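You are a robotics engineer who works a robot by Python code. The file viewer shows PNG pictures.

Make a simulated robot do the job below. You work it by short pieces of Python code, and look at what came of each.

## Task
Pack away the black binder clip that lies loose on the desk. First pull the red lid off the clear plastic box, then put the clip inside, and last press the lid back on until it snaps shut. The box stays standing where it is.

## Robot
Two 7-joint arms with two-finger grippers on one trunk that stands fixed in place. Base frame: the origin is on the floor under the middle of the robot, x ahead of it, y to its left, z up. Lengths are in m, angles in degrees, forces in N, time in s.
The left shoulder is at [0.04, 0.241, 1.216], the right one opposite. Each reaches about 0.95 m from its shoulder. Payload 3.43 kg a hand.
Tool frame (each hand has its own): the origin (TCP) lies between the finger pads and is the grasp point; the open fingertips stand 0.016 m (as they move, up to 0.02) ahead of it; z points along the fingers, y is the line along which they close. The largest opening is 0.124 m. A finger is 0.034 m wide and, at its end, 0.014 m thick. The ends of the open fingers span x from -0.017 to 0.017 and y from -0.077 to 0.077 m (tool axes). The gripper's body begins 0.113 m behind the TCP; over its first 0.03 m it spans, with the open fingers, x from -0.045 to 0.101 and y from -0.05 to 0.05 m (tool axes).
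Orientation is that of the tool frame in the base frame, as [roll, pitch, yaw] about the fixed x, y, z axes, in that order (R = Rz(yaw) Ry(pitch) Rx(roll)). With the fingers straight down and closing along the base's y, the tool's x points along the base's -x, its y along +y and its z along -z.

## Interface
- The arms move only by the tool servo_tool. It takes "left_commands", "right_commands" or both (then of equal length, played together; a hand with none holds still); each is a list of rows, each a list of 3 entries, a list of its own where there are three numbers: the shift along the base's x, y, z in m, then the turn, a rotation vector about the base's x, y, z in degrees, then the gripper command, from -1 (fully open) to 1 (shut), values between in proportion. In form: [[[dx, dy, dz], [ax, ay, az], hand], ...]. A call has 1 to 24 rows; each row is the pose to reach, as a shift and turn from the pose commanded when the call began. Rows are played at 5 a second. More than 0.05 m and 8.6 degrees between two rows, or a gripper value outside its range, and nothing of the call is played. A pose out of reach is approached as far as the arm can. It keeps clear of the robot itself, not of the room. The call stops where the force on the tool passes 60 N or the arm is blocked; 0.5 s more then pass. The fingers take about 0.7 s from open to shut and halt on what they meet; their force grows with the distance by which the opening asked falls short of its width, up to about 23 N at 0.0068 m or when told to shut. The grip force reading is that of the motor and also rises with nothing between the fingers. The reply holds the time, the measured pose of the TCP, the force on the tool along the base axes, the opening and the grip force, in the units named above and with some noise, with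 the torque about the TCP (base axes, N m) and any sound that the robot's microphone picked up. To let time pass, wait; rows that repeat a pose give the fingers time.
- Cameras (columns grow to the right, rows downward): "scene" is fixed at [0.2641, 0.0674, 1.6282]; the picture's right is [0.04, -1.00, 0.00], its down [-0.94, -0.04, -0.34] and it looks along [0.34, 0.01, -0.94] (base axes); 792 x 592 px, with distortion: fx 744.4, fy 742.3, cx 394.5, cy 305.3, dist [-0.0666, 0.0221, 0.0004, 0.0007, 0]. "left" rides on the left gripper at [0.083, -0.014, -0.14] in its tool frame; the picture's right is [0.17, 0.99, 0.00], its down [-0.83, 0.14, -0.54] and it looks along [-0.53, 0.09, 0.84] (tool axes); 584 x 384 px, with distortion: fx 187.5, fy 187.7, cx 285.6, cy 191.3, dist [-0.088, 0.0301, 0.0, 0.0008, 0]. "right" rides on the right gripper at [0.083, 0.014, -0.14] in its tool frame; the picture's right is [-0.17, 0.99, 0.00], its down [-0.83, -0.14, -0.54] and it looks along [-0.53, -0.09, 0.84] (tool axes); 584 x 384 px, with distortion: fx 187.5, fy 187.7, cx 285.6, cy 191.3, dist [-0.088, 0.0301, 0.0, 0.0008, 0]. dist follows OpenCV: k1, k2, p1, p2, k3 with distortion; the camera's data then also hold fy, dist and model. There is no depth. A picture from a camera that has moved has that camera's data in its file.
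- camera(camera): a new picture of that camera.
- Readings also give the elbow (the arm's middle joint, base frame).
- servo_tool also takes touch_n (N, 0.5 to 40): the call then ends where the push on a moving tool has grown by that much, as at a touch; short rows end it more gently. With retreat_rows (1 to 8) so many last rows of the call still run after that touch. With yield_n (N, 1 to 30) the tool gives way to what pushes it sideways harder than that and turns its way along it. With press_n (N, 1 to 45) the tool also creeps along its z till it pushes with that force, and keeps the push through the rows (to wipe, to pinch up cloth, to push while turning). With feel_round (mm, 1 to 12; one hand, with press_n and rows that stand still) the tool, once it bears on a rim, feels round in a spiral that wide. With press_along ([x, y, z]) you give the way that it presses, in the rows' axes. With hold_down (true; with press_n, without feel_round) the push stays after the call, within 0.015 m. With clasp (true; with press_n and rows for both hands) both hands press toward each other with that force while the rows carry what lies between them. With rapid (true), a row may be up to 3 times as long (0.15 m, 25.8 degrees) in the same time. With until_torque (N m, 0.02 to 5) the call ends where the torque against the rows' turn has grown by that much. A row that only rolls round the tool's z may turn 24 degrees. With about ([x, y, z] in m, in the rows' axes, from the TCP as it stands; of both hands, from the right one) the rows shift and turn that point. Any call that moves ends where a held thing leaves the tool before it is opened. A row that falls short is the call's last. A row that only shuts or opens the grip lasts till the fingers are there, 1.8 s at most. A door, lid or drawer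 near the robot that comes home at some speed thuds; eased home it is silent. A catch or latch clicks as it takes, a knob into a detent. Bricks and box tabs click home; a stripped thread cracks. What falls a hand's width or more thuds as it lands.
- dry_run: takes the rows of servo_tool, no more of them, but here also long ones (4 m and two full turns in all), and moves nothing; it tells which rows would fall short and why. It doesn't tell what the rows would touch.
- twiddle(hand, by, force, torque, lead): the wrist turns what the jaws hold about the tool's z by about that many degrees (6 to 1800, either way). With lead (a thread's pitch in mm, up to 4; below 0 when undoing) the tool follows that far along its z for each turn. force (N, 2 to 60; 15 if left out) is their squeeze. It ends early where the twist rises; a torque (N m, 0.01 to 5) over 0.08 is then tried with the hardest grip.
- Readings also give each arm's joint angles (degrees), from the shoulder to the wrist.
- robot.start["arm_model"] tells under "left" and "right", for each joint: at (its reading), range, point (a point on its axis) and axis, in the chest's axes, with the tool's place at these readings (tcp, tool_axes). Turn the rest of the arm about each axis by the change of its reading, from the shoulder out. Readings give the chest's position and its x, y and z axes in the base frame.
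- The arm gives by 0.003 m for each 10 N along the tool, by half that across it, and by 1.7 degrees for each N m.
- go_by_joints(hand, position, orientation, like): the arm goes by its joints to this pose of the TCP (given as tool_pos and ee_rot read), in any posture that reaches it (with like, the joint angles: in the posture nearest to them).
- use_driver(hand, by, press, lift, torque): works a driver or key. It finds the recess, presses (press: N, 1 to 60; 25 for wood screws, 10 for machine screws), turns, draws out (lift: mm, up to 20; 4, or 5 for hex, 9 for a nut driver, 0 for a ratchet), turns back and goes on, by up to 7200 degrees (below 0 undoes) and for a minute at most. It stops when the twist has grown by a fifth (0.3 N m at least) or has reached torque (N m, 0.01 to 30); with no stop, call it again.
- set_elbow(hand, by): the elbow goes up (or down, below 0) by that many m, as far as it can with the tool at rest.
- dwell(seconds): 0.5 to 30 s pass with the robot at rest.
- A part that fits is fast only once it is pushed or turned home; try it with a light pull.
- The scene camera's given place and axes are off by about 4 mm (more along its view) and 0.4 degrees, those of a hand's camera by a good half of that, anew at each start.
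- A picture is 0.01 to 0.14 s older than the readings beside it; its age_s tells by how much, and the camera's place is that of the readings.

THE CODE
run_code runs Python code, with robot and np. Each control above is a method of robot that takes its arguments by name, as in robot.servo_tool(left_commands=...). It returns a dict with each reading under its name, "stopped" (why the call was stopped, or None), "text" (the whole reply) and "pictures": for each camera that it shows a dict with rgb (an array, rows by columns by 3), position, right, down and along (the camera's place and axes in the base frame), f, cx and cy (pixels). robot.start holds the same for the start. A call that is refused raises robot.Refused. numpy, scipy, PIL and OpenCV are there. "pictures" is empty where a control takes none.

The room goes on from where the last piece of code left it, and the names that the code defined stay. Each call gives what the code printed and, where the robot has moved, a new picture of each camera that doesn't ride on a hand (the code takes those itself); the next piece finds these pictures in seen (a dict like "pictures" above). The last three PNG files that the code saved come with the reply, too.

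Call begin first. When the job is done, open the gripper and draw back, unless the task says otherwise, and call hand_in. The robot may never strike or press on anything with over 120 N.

Request:
begin()

```text
The code runs in /workdir/runs/start0.
clock: 0.0
left_tool_pos: [0.5657, 0.3121, 1.0114]
left_ee_rot: [180.0, 0.0, -173.9]
left_force: [-0.2, 0.3, 0.3]
left_moment: [0.0, -0.03, -0.01]
left_gripper_width: 0.1242
left_grip_force: 0.2
left_joint angles: [81.2, 49.3, -70.6, 91.6, 130.9, -129.0, 93.2]
left_elbow: [0.2981, 0.5013, 1.1867]
right_tool_pos: [0.3994, -0.1145, 1.0857]
right_ee_rot: [180.0, -0.1, -173.9]
right_force: [0.4, 0.0, -0.1]
right_moment: [0.0, -0.04, 0.02]
right_gripper_width: 0.1239
right_grip_force: 0.0
right_joint angles: [92.0, 36.0, -72.0, 121.3, -127.7, 133.5, -148.2]
right_elbow: [0.354, -0.4337, 1.2356]
chest position: [-0.0004, 0.0004, 1.2161]
chest axes: [[1.0, 0.0, 0.0], [0.0, 1.0, 0.0], [0.0, 0.0, 1.0]]
at 0 s; pictures: scene
```

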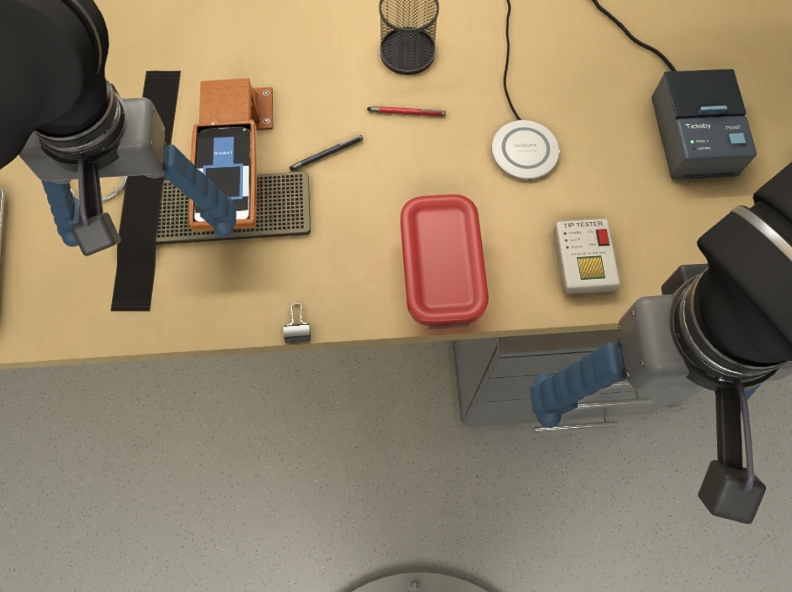

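```python
from PIL import Image
import cv2
print(robot.start.keys())
print(robot.start['arm_model'])
sc=robot.start['pictures']['scene']
print({k:v for k,v in sc.items() if k!='rgb'})
for c in ['left','right']:
    r=robot.camera(camera=c)
    p=r['pictures'][c]
    print({k:v for k,v in p.items() if k!='rgb'})
    Image.fromarray(p['rgb']).resize((1168,768),Image.LANCZOS).save(f'{c}.png')
Image.fromarray(sc['rgb']).crop((250,160,530,380)).resize((1120,880),Image.LANCZOS).save('crop.png')
```

```text
dict_keys(['stopped', 'text', 'clock', 'left_tool_pos', 'left_ee_rot', 'left_force', 'left_moment', 'left_gripper_width', 'left_grip_force', 'left_joint angles', 'left_elbow', 'right_tool_pos', 'right_ee_rot', 'right_force', 'right_moment', 'right_gripper_width', 'right_grip_force', 'right_joint angles', 'right_elbow', 'chest position', 'chest axes', 'pictures', 'arm_model'])
{'left': {'at': [81.19, 49.34, -70.55, 91.63, 130.85, -129.0, 93.17], 'range': [[-66.0, 170.0], [-23.0, 147.0], [-147.0, 147.0], [2.0, 144.0], [-164.0, 164.0], [-164.0, 164.0], [-172.0, 172.0]], 'point': [[0.04, 0.1683, 0.0], [0.04, 0.2412, 0.0], [0.1107, 0.3246, -0.011], [0.2995, 0.4999, -0.0297], [0.399, 0.4554, -0.0089], [0.5662, 0.3116, 0.0413], [0.5663, 0.3115, -0.0137]], 'axis': [[0.0, -1.0, 0.0], [0.1531, 0.0, 0.9882], [-0.6438, -0.7586, 0.0997], [0.1052, -0.2169, -0.9705], [-0.7393, 0.6357, -0.2222], [-0.865, -0.0444, 0.4998], [-0.0004, 0.0003, 1.0]], 'slides': [False, False, False, False, False, False, False], 'tcp': [0.5664, 0.3115, -0.2037], 'tool_axes': [[-0.9943, -0.1067, -0.0004], [-0.1067, 0.9943, -0.0004], [0.0004, -0.0003, -1.0]]}, 'right': {'at': [92.0, 36.03, -71.97, 121.32, -127.67, 133.52, -148.19], 'range': [[-66.0, 170.0], [-23.0, 147.0], [-147.0, 147.0], [2.0, 144.0], [-164.0, 164.0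], [-164.0, 164.0], [-172.0, 172.0]], 'point': [[0.04, -0.1684, 0.0], [0.04, -0.2413, 0.0], [0.1288, -0.3059, 0.0031], [0.3532, -0.4327, 0.0206], [0.3887, -0.3334, 0.0551], [0.3996, -0.1155, 0.1153], [0.3996, -0.1155, 0.0603]], 'axis': [[0.0, -1.0, 0.0], [0.0349, 0.0, -0.9994], [0.8082, -0.5882, 0.0282], [-0.2151, -0.2503, 0.944], [0.0481, 0.9627, 0.2662], [-0.5307, 0.6843, -0.5001], [-0.0001, 0.0, -1.0]], 'slides': [False, False, False, False, False, False, False], 'tcp': [0.3996, -0.1155, -0.1297], 'tool_axes': [[-0.9946, -0.1042, 0.0001], [-0.1042, 0.9946, 0.0], [-0.0001, 0.0, -1.0]]}}
{'position': array([0.2641, 0.0674, 1.6282]), 'right': array([ 0.0382, -0.9993,  0.    ]), 'down': array([-0.9396, -0.0359, -0.3405]), 'along': array([ 0.3403,  0.013 , -0.9402]), 'f': 744.4, 'cx': 394.5, 'cy': 305.3, 'fy': 742.3, 'dist': array([-0.0666,  0.0221,  0.0004,  0.0007,  0.    ]), 'model': 'radial', 'age_s': 0.105}
{'position': array([0.4846, 0.2884, 1.1516]), 'right': array([-0.2705,  0.9627, -0.0014]), 'down': array([0.8105, 0.2285, 0.5394]), 'along': array([ 0.5196,  0.1448, -0.8421]), 'f': 187.5, 'cx': 285.6, 'cy': 191.3, 'fy': 187.7, 'dist': array([-0.088 ,  0.0301,  0.    ,  0.0008,  0.    ]), 'model': 'radial', 'age_s': 0.04}
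{'position': array([ 0.3164, -0.1101,  1.2256]), 'right': array([ 6.220e-02,  9.981e-01, -7.000e-04]), 'down': array([ 0.8405, -0.052 ,  0.5394]), 'along': array([ 0.5382, -0.0341, -0.8421]), 'f': 187.5, 'cx': 285.6, 'cy': 191.3, 'fy': 187.7, 'dist': array([-0.088 ,  0.0301,  0.    ,  0.0008,  0.    ]), 'model': 'radial', 'age_s': 0.033}
at 0 s; pictures: left.png, right.png, crop.png
```

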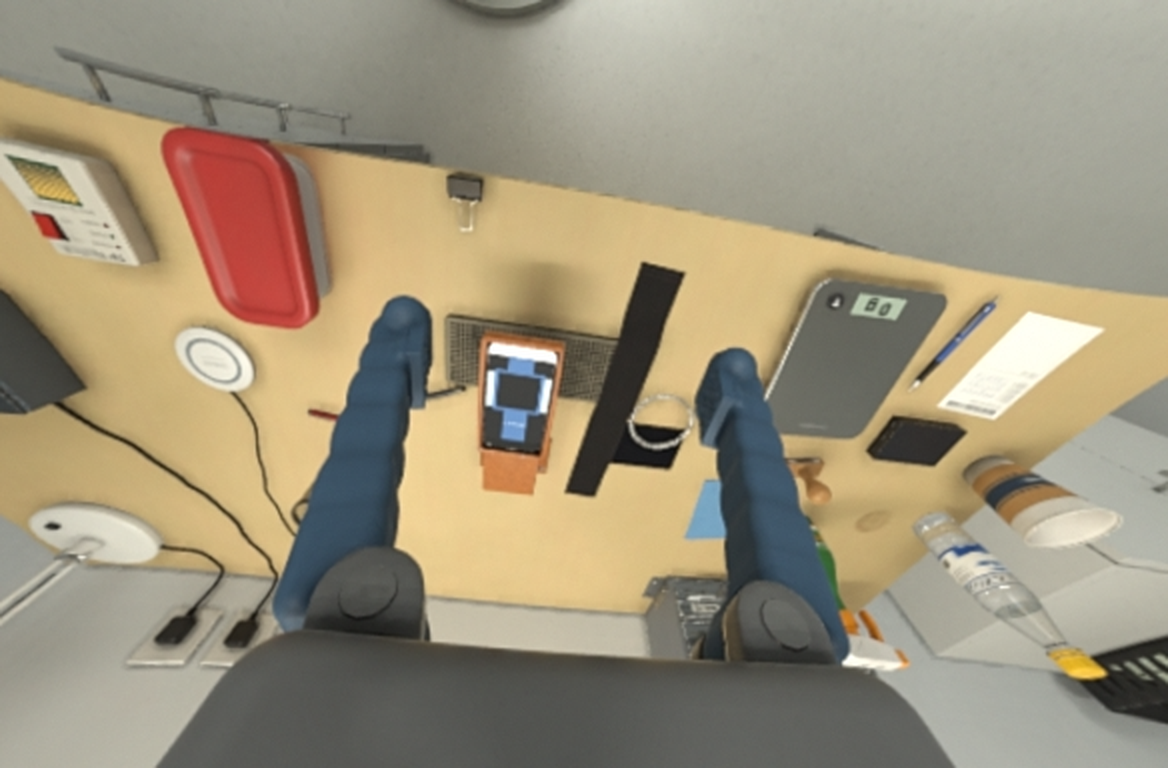

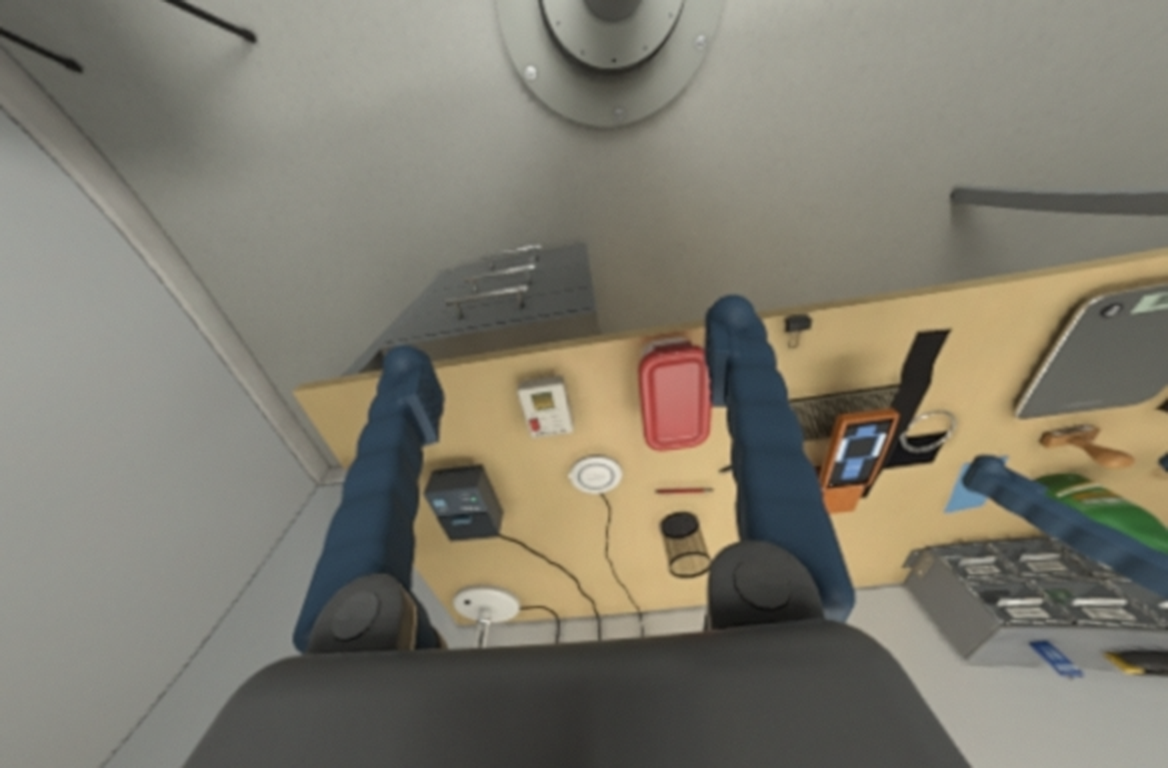

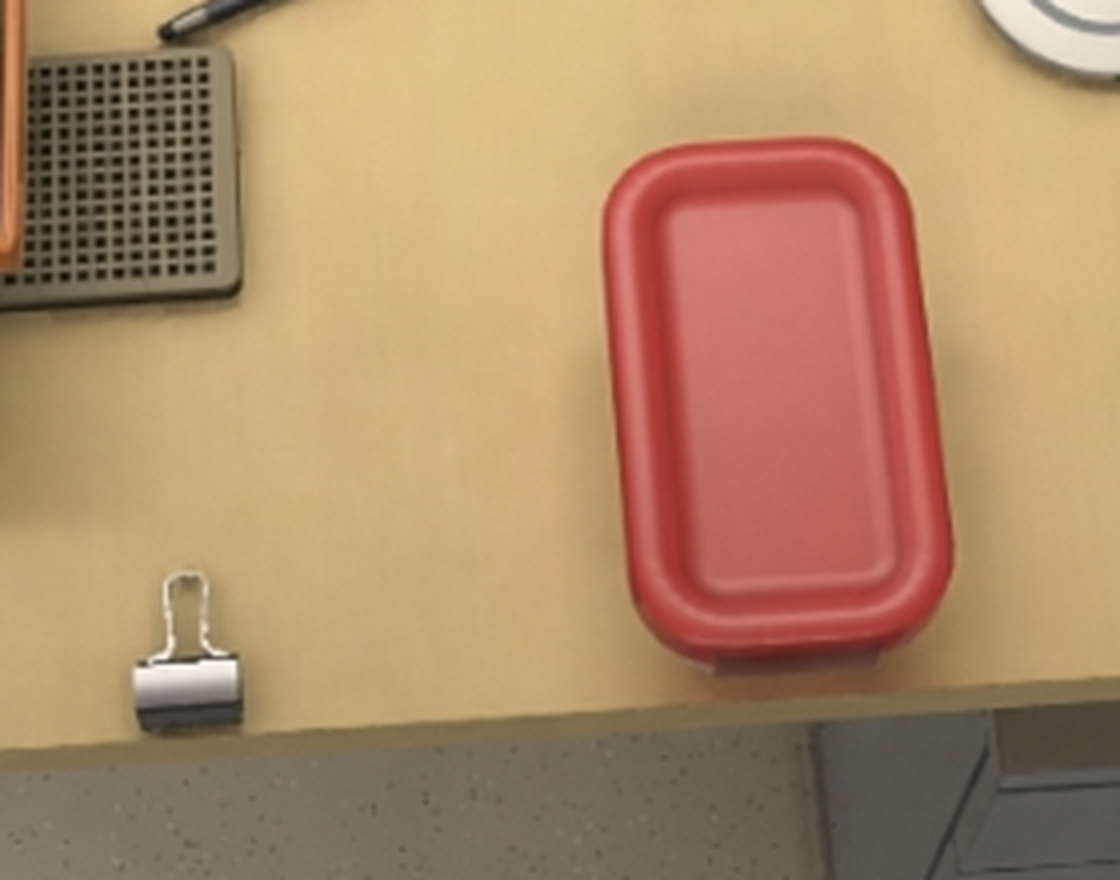

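```python
from scipy.spatial.transform import Rotation as Rot
def K(p): return np.array([[p['f'],0,p['cx']],[0,p.get('fy',p['f']),p['cy']],[0,0,1.]])
def Rc(p): return np.stack([p['right'],p['down'],p['along']],1)
def ray(p,uv):
    n=cv2.undistortPointsIter(np.array([[uv]],float),K(p),np.array(p['dist'],float),None,None,(3,100,1e-9))[0,0]
    d=Rc(p)@np.array([n[0],n[1],1]); return np.array(p['position']),d/np.linalg.norm(d)
def onz(p,uv,z):
    o,d=ray(p,uv); return o+d*(z-o[2])/d[2]
def proj(p,X):
    X=np.atleast_2d(np.array(X,float)); c=(X-p['position'])@Rc(p)
    return cv2.projectPoints(c,np.zeros(3),np.zeros(3),K(p),np.array(p['dist'],float))[0][:,0]
def tri(obs):
    A=np.zeros((3,3));b=np.zeros(3);rs=[ray(p,uv) for p,uv in obs]
    for o,d in rs:
        M=np.eye(3)-np.outer(d,d);A+=M;b+=M@o
    X=np.linalg.solve(A,b)
    return X,[np.linalg.norm(np.cross(X-o,d)) for o,d in rs]
L0=robot.camera(camera='left')['pictures']['left'];R0=robot.camera(camera='right')['pictures']['right']
np.set_printoptions(precision=4,suppress=True)
print('clip handle tip',tri([(sc,(296.8,303.5)),(L0,(232.7,114.5)),(R0,(396.5,173))]))
print('tape corner',tri([(sc,(149.5,310.5)),(L0,(321,131.5)),(R0,(459,165))]))
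print('tape corner',tri([(sc,(111,310.5)),(L0,(342.5,136)),(R0,(475,164.5))]))
print('charger',tri([(sc,(526,149)),(L0,(107.5,179.5)),(R0,(297.5,236.5))]))
print('lid c',tri([(sc,(444,257)),(L0,(120,111)),(R0,(337.5,198.5))]))
def crop(p,box,s,name):
    im=Image.fromarray(p['rgb']).crop(box); im=im.resize((im.width*s,im.height*s),Image.BICUBIC); im.save(name)
crop(L0,(60,40,260,190),5,'left.png');crop(R0,(280,140,430,250),7,'right.png')
```

```text
clip handle tip (array([0.5826, 0.2021, 0.7425]), [np.float64(0.001456774561885368), np.float64(0.0017012285923131566), np.float64(0.0011315260684170965)])
tape corner (array([0.568 , 0.3927, 0.7371]), [np.float64(0.0004102323378356821), np.float64(0.0009764042095117451), np.float64(0.0005746298191985724)])
tape corner (array([0.566 , 0.442 , 0.7378]), [np.float64(0.0008720051277666166), np.float64(0.001459336816663304), np.float64(0.0021966799667320256)])
charger (array([ 0.8189, -0.0956,  0.749 ]), [np.float64(0.004378041064613613), np.float64(0.004001098066885561), np.float64(0.0037740227794874365)])
lid c (array([0.6173, 0.0167, 0.8091]), [np.float64(0.008506344669265161), np.float64(0.0052046203704170365), np.float64(0.004272910308377393)])
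at 0 s; pictures: left.png, right.png
```

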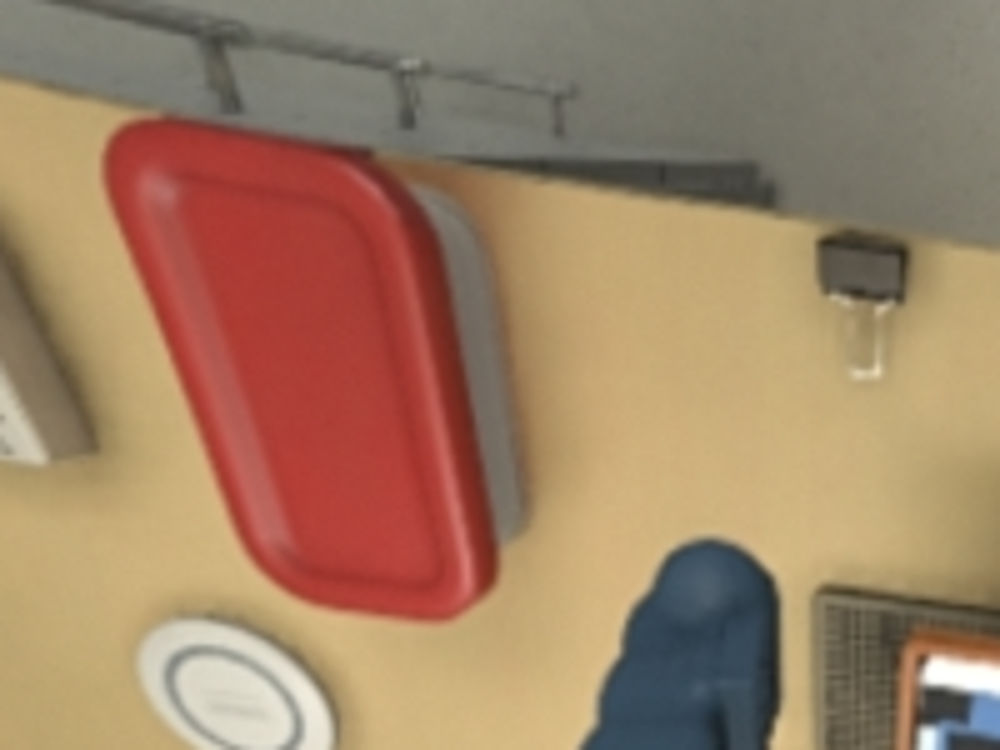

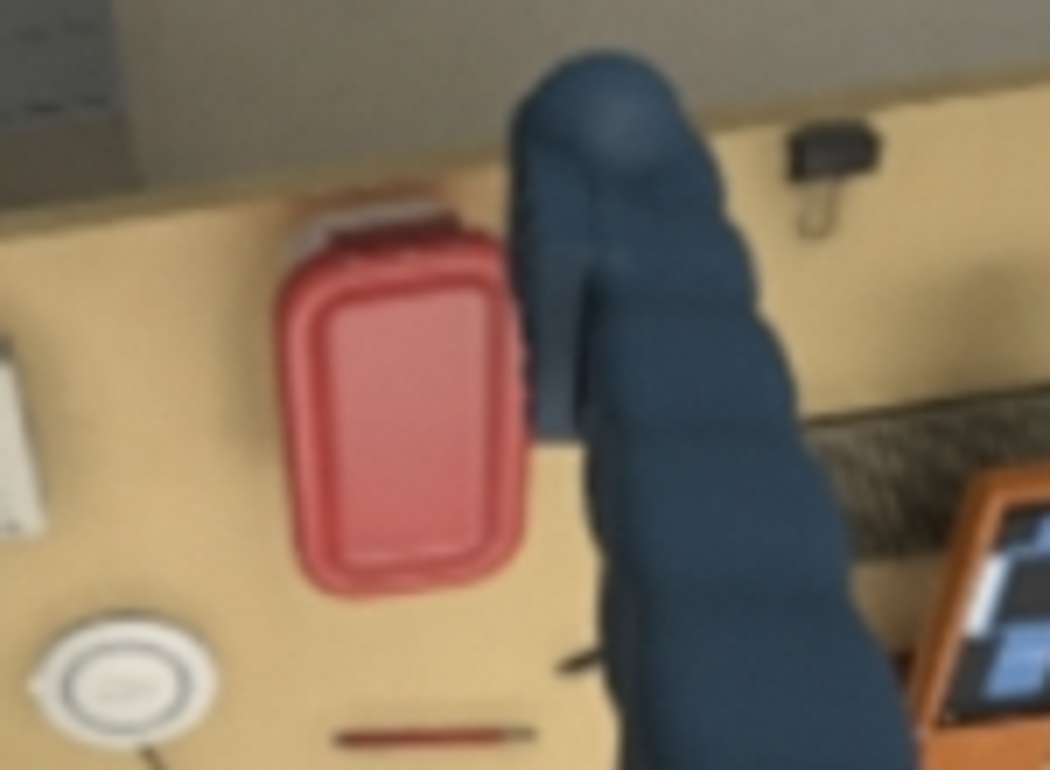

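```python
last=robot.start
G={'left':-1,'right':-1}
def pose(h,r=None):
    r=r or last
    return np.array(r[h+'_tool_pos'],float),Rot.from_euler('xyz',r[h+'_ee_rot'],degrees=True)
def show(r,hs=('left','right')):
    for h in hs:
        print(h,'pos',r[h+'_tool_pos'],'rot',r[h+'_ee_rot'],'F',r[h+'_force'],'M',r[h+'_moment'],'w',r[h+'_gripper_width'],'gf',r[h+'_grip_force'])
    print('stopped:',r['stopped'],'clock',r['clock'], [l for l in r['text'].split('\n') if not any(l.startswith(k) for k in ('left_','right_','chest','clock'))])
def rows_to(h,pos=None,R=None,g=None,step=0.03,astep=6,n=None):
    p0,R0_=pose(h)
    d=np.zeros(3) if pos is None else np.array(pos,float)-p0
    a=np.zeros(3) if R is None else (R*R0_.inv()).as_rotvec(degrees=True)
    if g is None: g=G[h]
    if n is None: n=max(1,int(np.ceil(max(np.linalg.norm(d)/step,np.linalg.norm(a)/astep))))
    return [[(d*(i+1)/n).tolist(),(a*(i+1)/n).tolist(),float(g)] for i in range(n)]
def play(h,rows,quiet=False,**kw):
    global last
    r=robot.servo_tool(**{h+'_commands':rows},**kw); last=r; G[h]=rows[-1][2]
    if not quiet: show(r,(h,))
    return r
def mv(h,pos=None,R=None,g=None,step=0.03,astep=6,quiet=False,**kw):
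    while True:
        rows=rows_to(h,pos,R,g,step,astep)
        if len(rows)<=24: return play(h,rows,quiet,**kw)
        r=play(h,rows[:24],True,**kw)
        if r['stopped']: show(r,(h,)); return r
def rel(h,d,a=(0,0,0),g=None,n=None,step=0.02,**kw):
    d=np.array(d,float);a=np.array(a,float)
    if g is None: g=G[h]
    if n is None: n=max(1,int(np.ceil(max(np.linalg.norm(d)/step,np.linalg.norm(a)/6))))
    return play(h,[[(d*(i+1)/n).tolist(),(a*(i+1)/n).tolist(),float(g)] for i in range(n)],**kw)
def cam(c):
    return robot.camera(camera=c)['pictures'][c]
def save(p,name,s=2):
    im=Image.fromarray(p['rgb']); im.resize((im.width*s,im.height*s),Image.BICUBIC).save(name)
DOWN=Rot.from_euler('xyz',[180,0,180],degrees=True)
def RZ(a): return Rot.from_euler('z',a,degrees=True)
def RY(a): return Rot.from_euler('y',a,degrees=True)
def RX(a): return Rot.from_euler('x',a,degrees=True)
print(DOWN.as_matrix())
mv('right',[0.60,0.0,0.90],DOWN)
R1=cam('right');save(R1,'right.png')
print(last['right_joint angles'],last['right_elbow'])
```

```text
[[-1.  0.  0.]
 [ 0.  1.  0.]
 [ 0.  0. -1.]]
right pos [0.6002, -0.0018, 0.9005] rot [180.0, -0.1, -179.9] F [-0.5, 0.1, -0.1] M [0.01, 0.01, -0.01] w 0.1239 gf 0.1
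stopped: None clock 2.8 ["right joints allow a turn about the tool's z of: [340.0, -20.0]"]
[81.2, 9.4, -87.2, 68.4, -132.5, 106.9, -155.0] [0.4015, -0.2672, 1.1606]
at 3 s; pictures: scene, right.png
```

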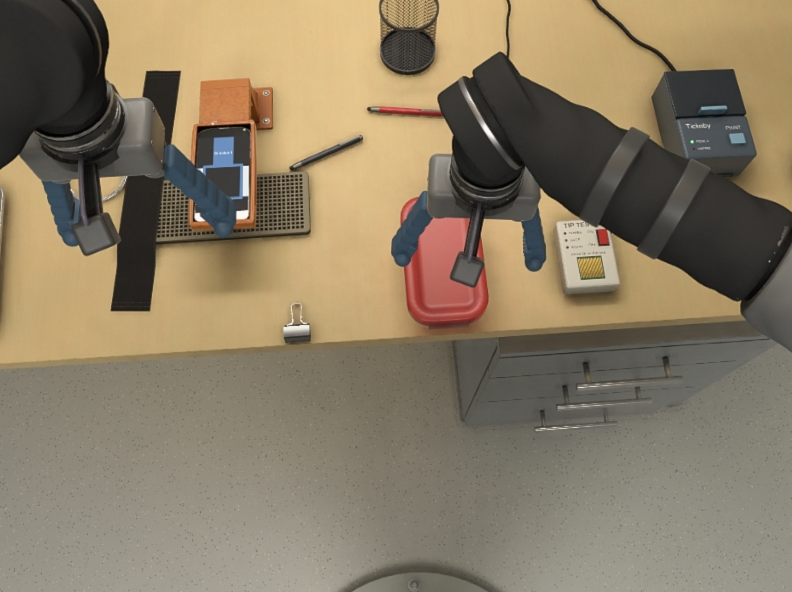

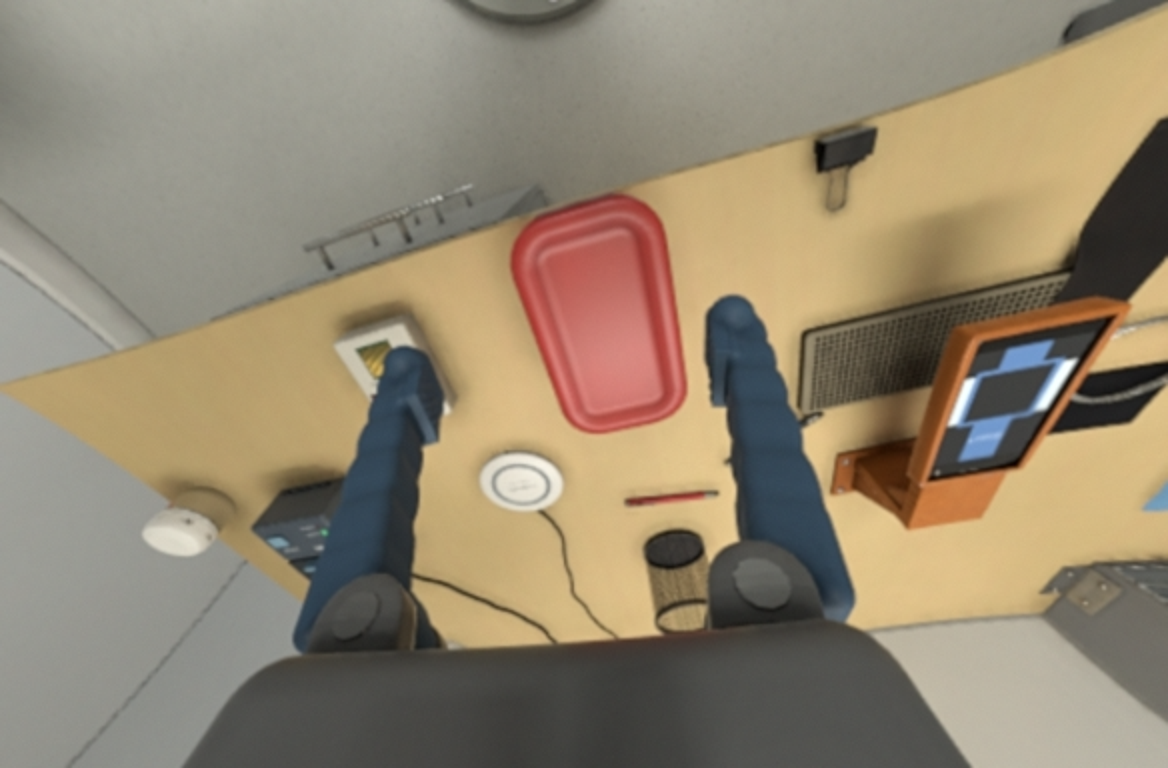

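```python
def dry(h,pos,R):
    r=robot.dry_run(**{h+'_commands':rows_to(h,pos,R,n=8)})
    print(h,pos,r['text'])
dry('right',[0.57,0.0,0.88],RY(-80)*DOWN)
dry('right',[0.57,0.0,0.88],RZ(30)*RY(-80)*DOWN)
dry('left',[0.57,0.02,0.765],RY(-90)*DOWN)
dry('left',[0.57,0.02,0.765],RY(-70)*DOWN)
dry('left',[0.57,0.02,0.765],RY(-90)*DOWN*RZ(179))
dry('left',[0.57,0.02,0.765],RY(-90)*DOWN*RZ(-179))
for uv in [(460,336),(300,343),(150,355),(600,327)]: print(onz(sc,uv,0.738))
```

```text
right [0.57, 0.0, 0.88] right hand would fall short: row 6, 7, 8 (row 6: joint 3, 5 at its end (1 is at the shoulder); short by 0.003 m and 5.0 degrees; another posture of the arm reaches the last pose)
right [0.57, 0.0, 0.88] right hand would fall short: row 5, 6, 7, 8 (row 5: joint 5 at its end (1 is at the shoulder); short by 0.003 m and 7.0 degrees; another posture of the arm reaches the last pose)
left [0.57, 0.02, 0.765] every row is in reach
left [0.57, 0.02, 0.765] every row is in reach
left [0.57, 0.02, 0.765] every row is in reach
left [0.57, 0.02, 0.765] every row is in reach
[ 0.5484 -0.0039  0.738 ]
[0.5315 0.1959 0.738 ]
[0.5084 0.383  0.738 ]
[ 0.567 -0.181  0.738]
at 3 s; pictures: scene
```

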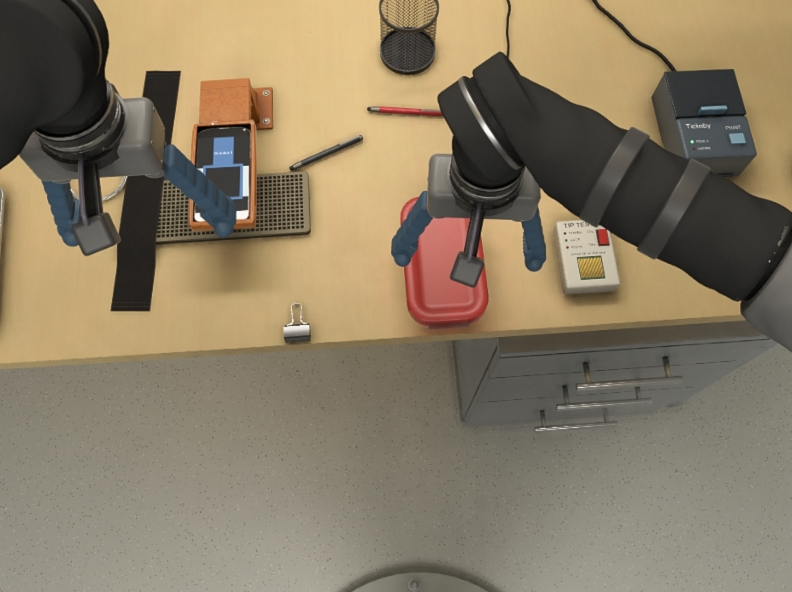

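```python
mv('right',[0.62,-0.06,0.98],DOWN)
R2=cam('right')
HUP=RY(-90)*DOWN*RZ(180)
print(HUP.as_matrix())
def dryseq(h,wps):
    p0,R0_=pose(h); rows=[]
    for p,R in wps:
        rows.append([(np.array(p)-p0).tolist(),(R*R0_.inv()).as_rotvec(degrees=True).tolist(),G[h]])
    r=robot.dry_run(**{h+'_commands':rows}); print(r['text']); return r
for s in (1,-1):
    r=dryseq('left',[([0.50,0.25,1.0],RY(-30)*DOWN*RZ(s*60)),([0.48,0.2,0.95],RY(-60)*DOWN*RZ(s*120)),([0.48,0.1,0.88],RY(-80)*DOWN*RZ(s*179)),([0.48,0.0,0.76],RZ(5)*RY(-90)*DOWN*RZ(s*179)),([0.58,0.01,0.76],RZ(5)*RY(-90)*DOWN*RZ(s*179))])
print(r.keys())
```

```text
right pos [0.6187, -0.0603, 0.9772] rot [179.8, 0.0, 180.0] F [-0.2, 0.1, -0.1] M [0.0, -0.01, 0.01] w 0.1239 gf 0.1
stopped: None clock 4.3 ["right joints allow a turn about the tool's z of: [350.0, -10.0]"]
[[ 0.  0.  1.]
 [ 0. -1.  0.]
 [ 1. -0. -0.]]
left hand would fall short: row 2, 3, 4, 5 (row 2: joint 4 at its end (1 is at the shoulder); short by 0.021 m and 20.0 degrees; another posture of the arm reaches the last pose)
left hand would fall short: row 2, 3, 4, 5 (row 2: joint 4 at its end (1 is at the shoulder); short by 0.028 m and 25.0 degrees; another posture of the arm reaches the last pose)
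dict_keys(['stopped', 'text', 'left hand would fall short', 'pictures'])
at 4 s; pictures: scene
```

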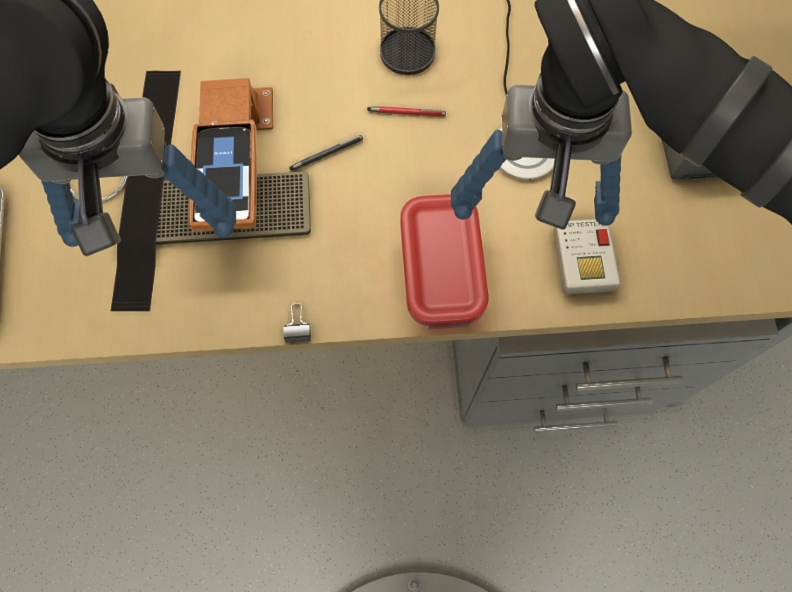

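```python
for s in (1,-1):
    r=dryseq('left',[([0.50,0.15,1.0],DOWN*RZ(s*30)),([0.46,0.12,0.88],DOWN*RZ(s*90)),([0.46,0.08,0.82],RY(-30)*DOWN*RZ(s*150)),([0.48,0.03,0.78],RY(-60)*DOWN*RZ(s*179)),([0.50,0.0,0.76],RZ(5)*RY(-90)*DOWN*RZ(s*179)),([0.58,0.01,0.76],RZ(5)*RY(-90)*DOWN*RZ(s*179))])
r=dryseq('left',[([0.50,0.15,1.0],DOWN),([0.46,0.12,0.88],DOWN),([0.46,0.08,0.82],RY(-30)*DOWN),([0.48,0.03,0.78],RY(-60)*DOWN),([0.50,0.0,0.76],RZ(5)*RY(-90)*DOWN),([0.58,0.01,0.76],RZ(5)*RY(-90)*DOWN)])
def redmask(p):
    a=p['rgb'].astype(float); 
    return ((a[...,0]-a[...,1])/(a[...,0]+a[...,1]+20))
def lidcontour(p,seed,thr=0.17,S=4):
    m=redmask(p); m=cv2.resize(m,None,fx=S,fy=S,interpolation=cv2.INTER_CUBIC)
    b=(m>thr).astype(np.uint8)
    cs,_=cv2.findContours(b,cv2.RETR_EXTERNAL,cv2.CHAIN_APPROX_NONE)
    for c in cs:
        if cv2.pointPolygonTest(c,(seed[0]*S,seed[1]*S),False)>0: return (c[:,0].astype(float)+0.5)/S-0.5
cs=lidcontour(sc,(444,257)); cr=lidcontour(R1,(298,158)); cl=lidcontour(L0,(120,111))
for z in (0.78,0.79,0.80,0.81):
    for nm,p,c in (('sc',sc,cs),('R1',R1,cr),('L0',L0,cl)):
        P=np.array([onz(p,u,z)[:2] for u in c[::4]])
        (cx,cy),(w,h),a=cv2.minAreaRect((P*1000).astype(np.float32))
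        print(z,nm,round(cx,1),round(cy,1),round(w,1),round(h,1),round(a,1))
```

```text
left hand would fall short: row 4, 5, 6 (row 4: the arm would meet the robot's body; short by 0.006 m and 30.0 degrees; another posture of the arm reaches the last pose)
left hand would fall short: row 3, 4, 5, 6 (row 3: joint 3, 7 at its end (1 is at the shoulder); short by 0.071 m and 68.0 degrees; another posture of the arm reaches the last pose)
every row is in reach
0.78 sc 631.9 20.7 187.8 101.2 6.3
0.78 R1 640.1 19.0 190.6 109.3 6.2
0.78 L0 640.6 -0.1 185.7 117.2 6.1
0.79 sc 627.6 21.3 185.6 100.0 6.3
0.79 R1 635.4 18.7 183.3 105.1 6.2
0.79 L0 636.4 7.7 180.7 114.0 6.1
0.8 sc 623.2 21.8 183.3 98.8 6.3
0.8 R1 630.6 18.5 176.0 100.9 6.2
0.8 L0 632.2 15.4 175.7 110.9 6.1
0.81 sc 618.9 22.4 181.1 97.6 6.3
0.81 R1 625.8 18.3 168.6 96.7 6.2
0.81 L0 628.0 23.2 170.7 107.7 6.1
at 4 s; pictures: scene
```

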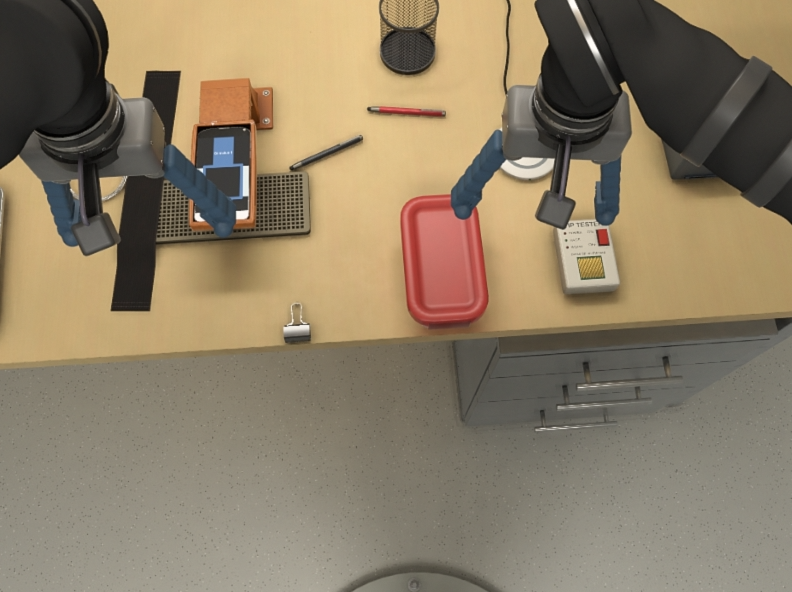

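```python
YAW=6.2
HL=RZ(YAW)*RY(-90)*DOWN
wps=[([0.50,0.15,1.0],DOWN),([0.46,0.12,0.88],DOWN),([0.47,0.08,0.85],RY(-30)*DOWN),([0.50,0.04,0.85],RY(-60)*DOWN),([0.55,0.025,0.865],HL)]
r=dryseq('left',wps)
if 'every row' in r['text']:
    for p,R in wps:
        r=mv('left',p,R,quiet=True)
        if r['stopped']: break
    show(r); print(r['left_joint angles'],r['left_elbow'])
    L1=cam('left');save(L1,'left.png')
```

```text
every row is in reach
left pos [0.5506, 0.0245, 0.8656] rot [-40.9, 89.8, -34.8] F [-0.7, -0.4, 0.1] M [0.0, 0.0, -0.01] w 0.1242 gf 0.0
right pos [0.6188, -0.0599, 0.9775] rot [179.9, 0.0, 180.0] F [-0.1, 0.5, -0.2] M [0.01, 0.0, 0.03] w 0.1239 gf 0.1
stopped: None clock 13.4 ["left joints allow a turn about the tool's z of: [360.0, -80.0]"]
[49.2, 16.4, -104.4, 99.0, 1.3, -124.1, 149.0] [0.3093, 0.3174, 0.9731]
at 13 s; pictures: scene, left.png
```

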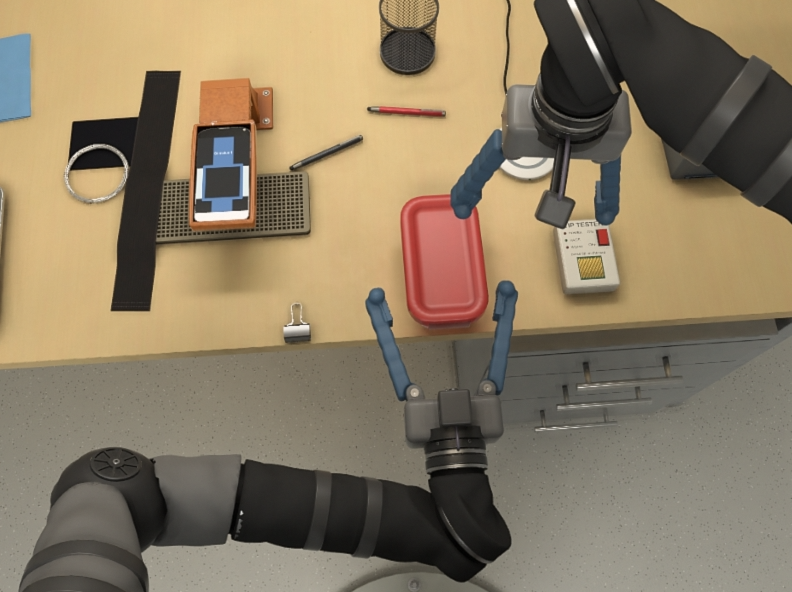

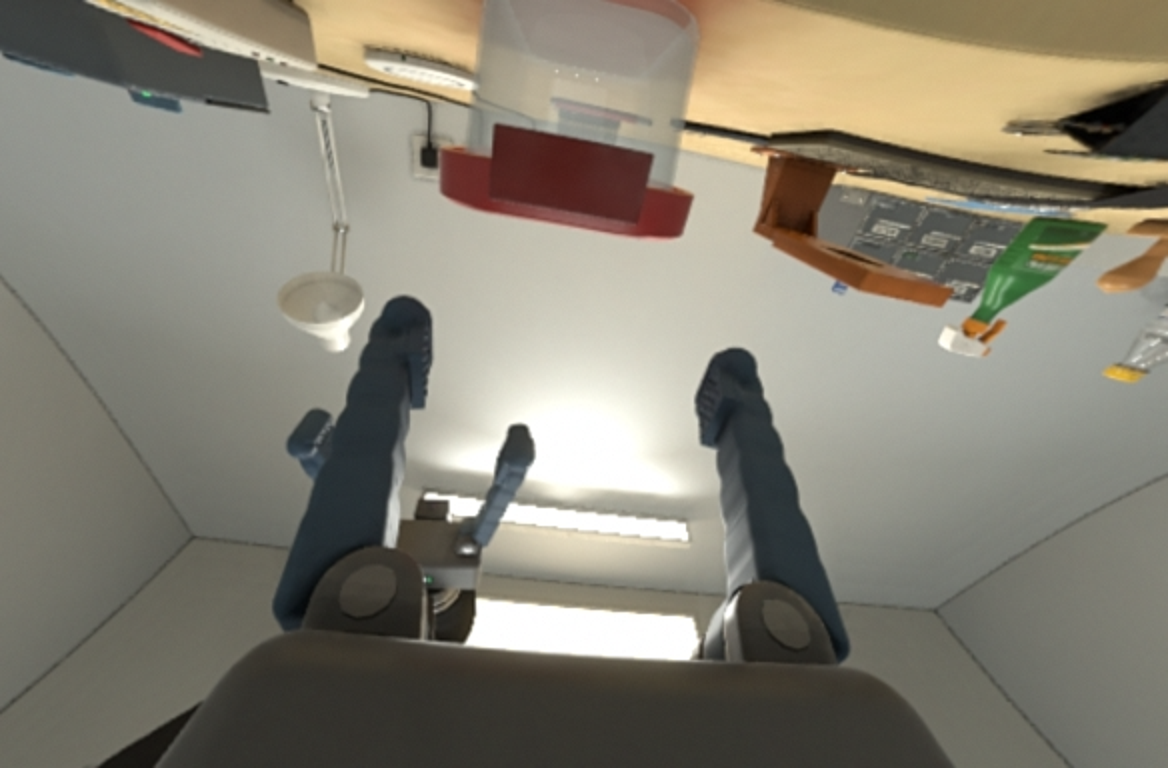

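```python
from PIL import ImageDraw
def plane_view(p,o,eu,ev,ur,vr,res=0.0002,grid=0.01,name=None,lab=True,gain=1.0):
    # picture of plane o+u*eu+v*ev ; u to the right, v upward
    us=np.arange(ur[0],ur[1],res);vs=np.arange(vr[1],vr[0],-res)
    U,V=np.meshgrid(us,vs); X=np.array(o)+U[...,None]*np.array(eu)+V[...,None]*np.array(ev)
    c=(X.reshape(-1,3)-p['position'])@Rc(p)
    x=c[:,0]/c[:,2];y=c[:,1]/c[:,2];r2=x*x+y*y;k1,k2,p1,p2,k3=p['dist']
    f=1+k1*r2+k2*r2*r2
    mx=(x*f+2*p1*x*y+p2*(r2+2*x*x))*p['f']+p['cx'];my=(y*f+p1*(r2+2*y*y)+2*p2*x*y)*p['fy']+p['cy']
    mx[c[:,2]<=0]=-10
    im=cv2.remap(p['rgb'],mx.reshape(U.shape).astype(np.float32),my.reshape(U.shape).astype(np.float32),cv2.INTER_CUBIC)
    if gain!=1: im=np.clip(255*(im/255.)**(1/gain),0,255).astype(np.uint8)
    raw=im.copy()
    I=Image.fromarray(im);d=ImageDraw.Draw(I)
    if grid:
        gu=np.arange(np.ceil(ur[0]/grid)*grid,ur[1],grid);gv=np.arange(np.ceil(vr[0]/grid)*grid,vr[1],grid)
        for u in gu:
            a=(u-ur[0])/res; d.text((a-8,2),f'{u*1000:.0f}',fill=(0,0,255))
            for v in gv:
                b=(vr[1]-v)/res; d.line([a-2,b,a+2,b],fill=(0,255,255)); d.line([a,b-2,a,b+2],fill=(0,255,255))
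        for v in gv: d.text((2,(vr[1]-v)/res-5),f'{v*1000:.0f}',fill=(0,0,255))
    if name: I.save(name)
    return raw
C=np.array([0.628,0.020,0]);ea=RZ(YAW).apply([1,0,0]);eb=RZ(YAW).apply([0,1,0]);ez=np.array([0,0,1.])
print(L1['position'])
plane_view(L1,C-0.086*ea,-eb,ez,(-0.09,0.09),(0.72,0.84),res=0.00015,name='left.png',gain=1.4);
```

```text
[ 0.4126 -0.0043  0.7828]
at 13 s; pictures: left.png
```

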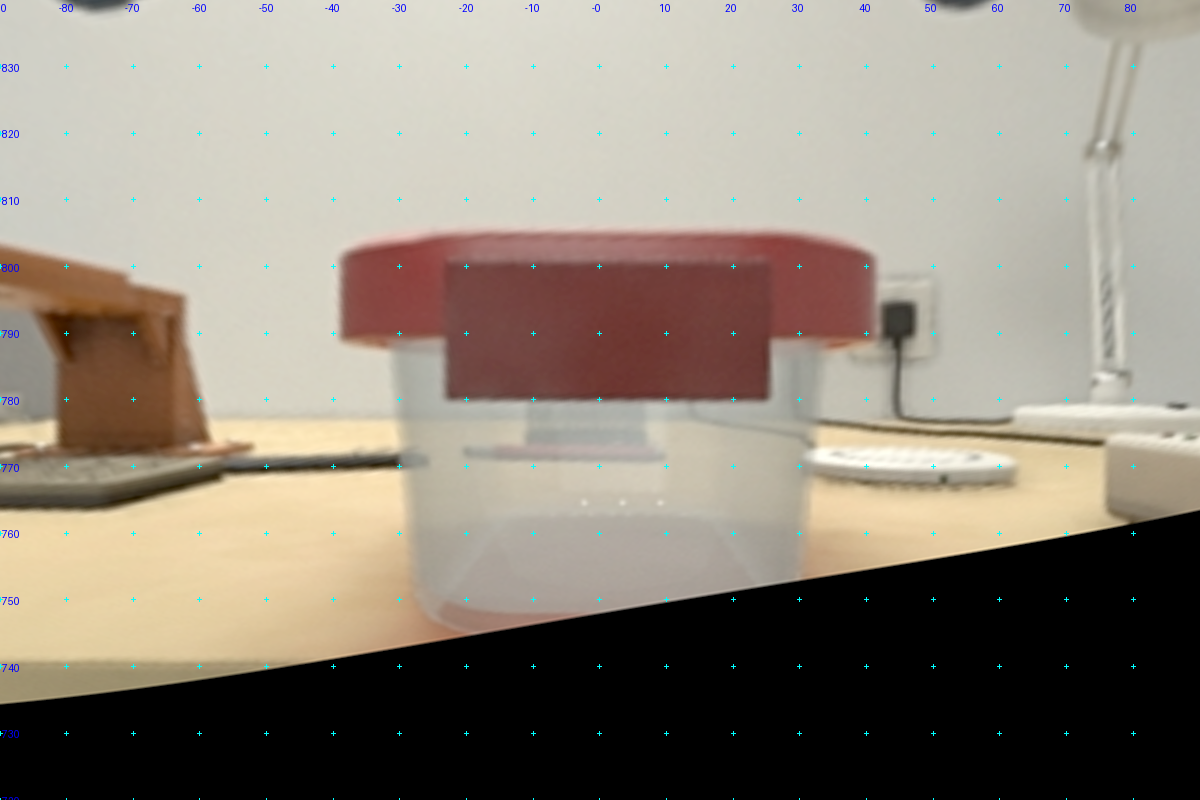

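```python
crop(seen['scene'],(350,260,540,470),5,'crop.png')
wps=[([0.66,0.0,0.98],RZ(-45)*DOWN),([0.70,0.08,0.95],RZ(-90)*DOWN),([0.70,0.09,0.87],RZ(-100)*DOWN)]
r=dryseq('right',wps)
wps2=wps+[([0.75,0.05,0.87],RZ(-160)*DOWN)]
r=dryseq('right',wps2)
```

```text
right hand would fall short: row 2, 3 (row 2: the arm is stretched; short by 0.045 m and 21.0 degrees; no clear posture reaches the last pose from here; it does with the tool turned by [17.0, -25.0, 0.0] degrees about the base axes)
right hand would fall short: row 2, 3, 4 (row 2: the arm is stretched; short by 0.045 m and 21.0 degrees; no clear posture reaches the last pose from here)
at 13 s; pictures: scene, crop.png
```

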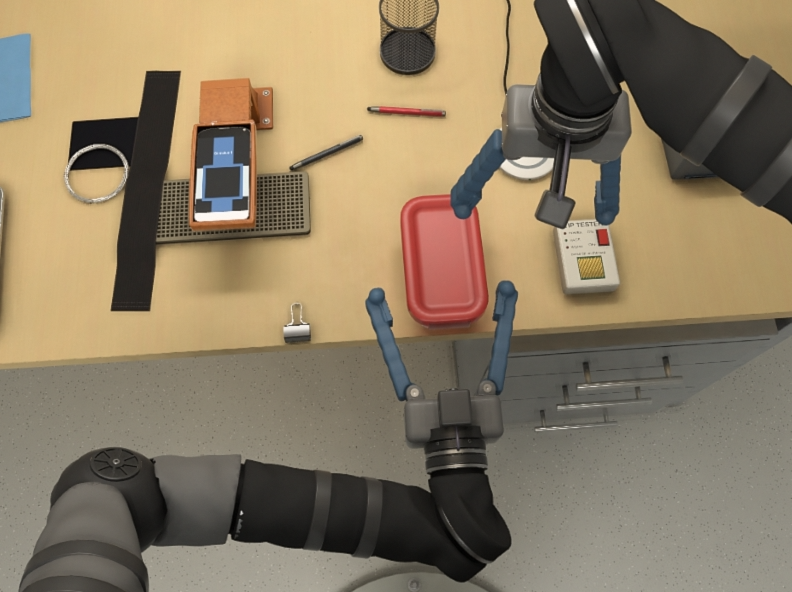

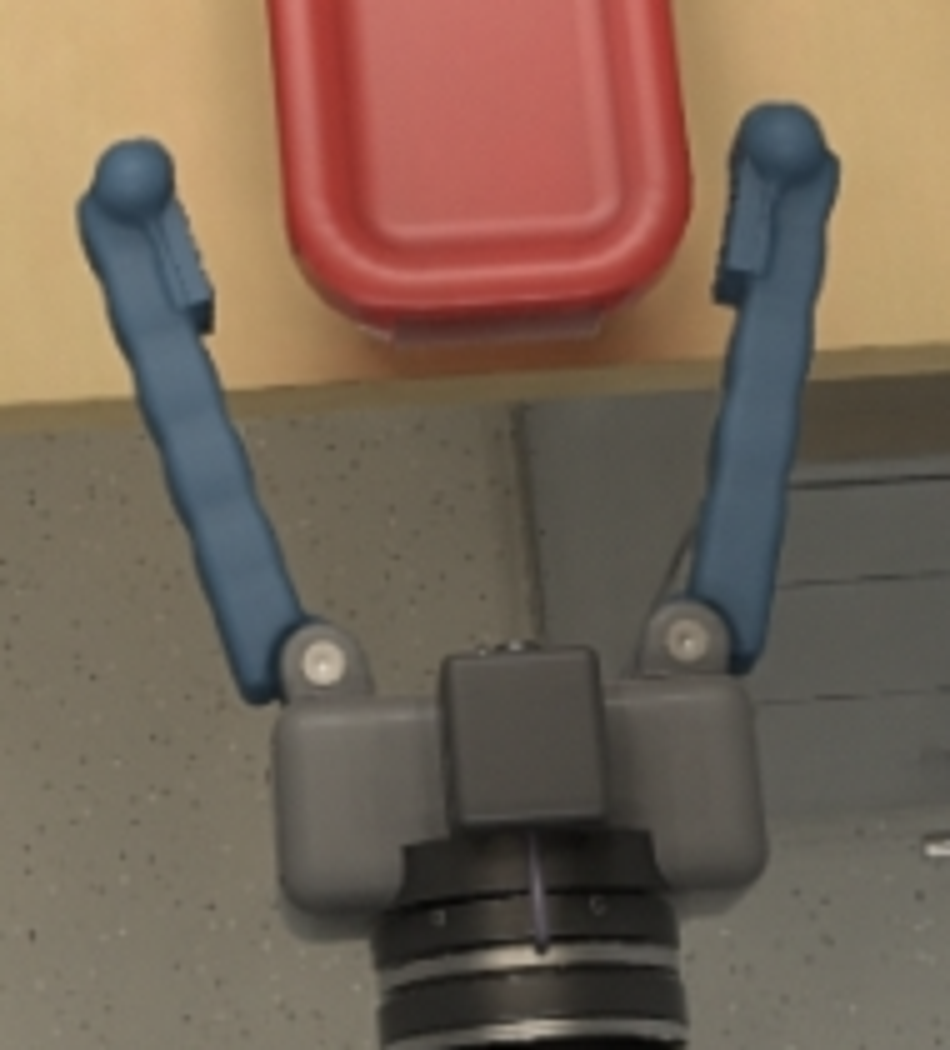

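```python
wps=[([0.55,0.10,0.85],RZ(-15)*RY(-80)*DOWN)]
r=dryseq('left',wps)
if 'every row' in r['text']:
    mv('left',*wps[0])
    L2=cam('left');save(L2,'left.png');print(L2['position'])
    d=C+[0,0,0.78]-L2['position'];d[2]=0;d/=np.linalg.norm(d);print(d)
    plane_view(L2,C,np.cross(d,ez),ez,(-0.14,0.14),(0.70,0.85),res=0.00022,name='crop.png',gain=1.4)
```

```text
every row is in reach
left pos [0.5515, 0.1026, 0.8494] rot [-179.6, 80.0, 165.5] F [-0.4, 0.9, -0.2] M [0.03, -0.04, -0.02] w 0.1242 gf 0.0
stopped: None clock 14.8 ["left joints allow a turn about the tool's z of: [340.0, -190.0]"]
[0.4001 0.1286 0.7914]
[ 0.9027 -0.4302  0.    ]
at 15 s; pictures: scene, left.png, crop.png
```

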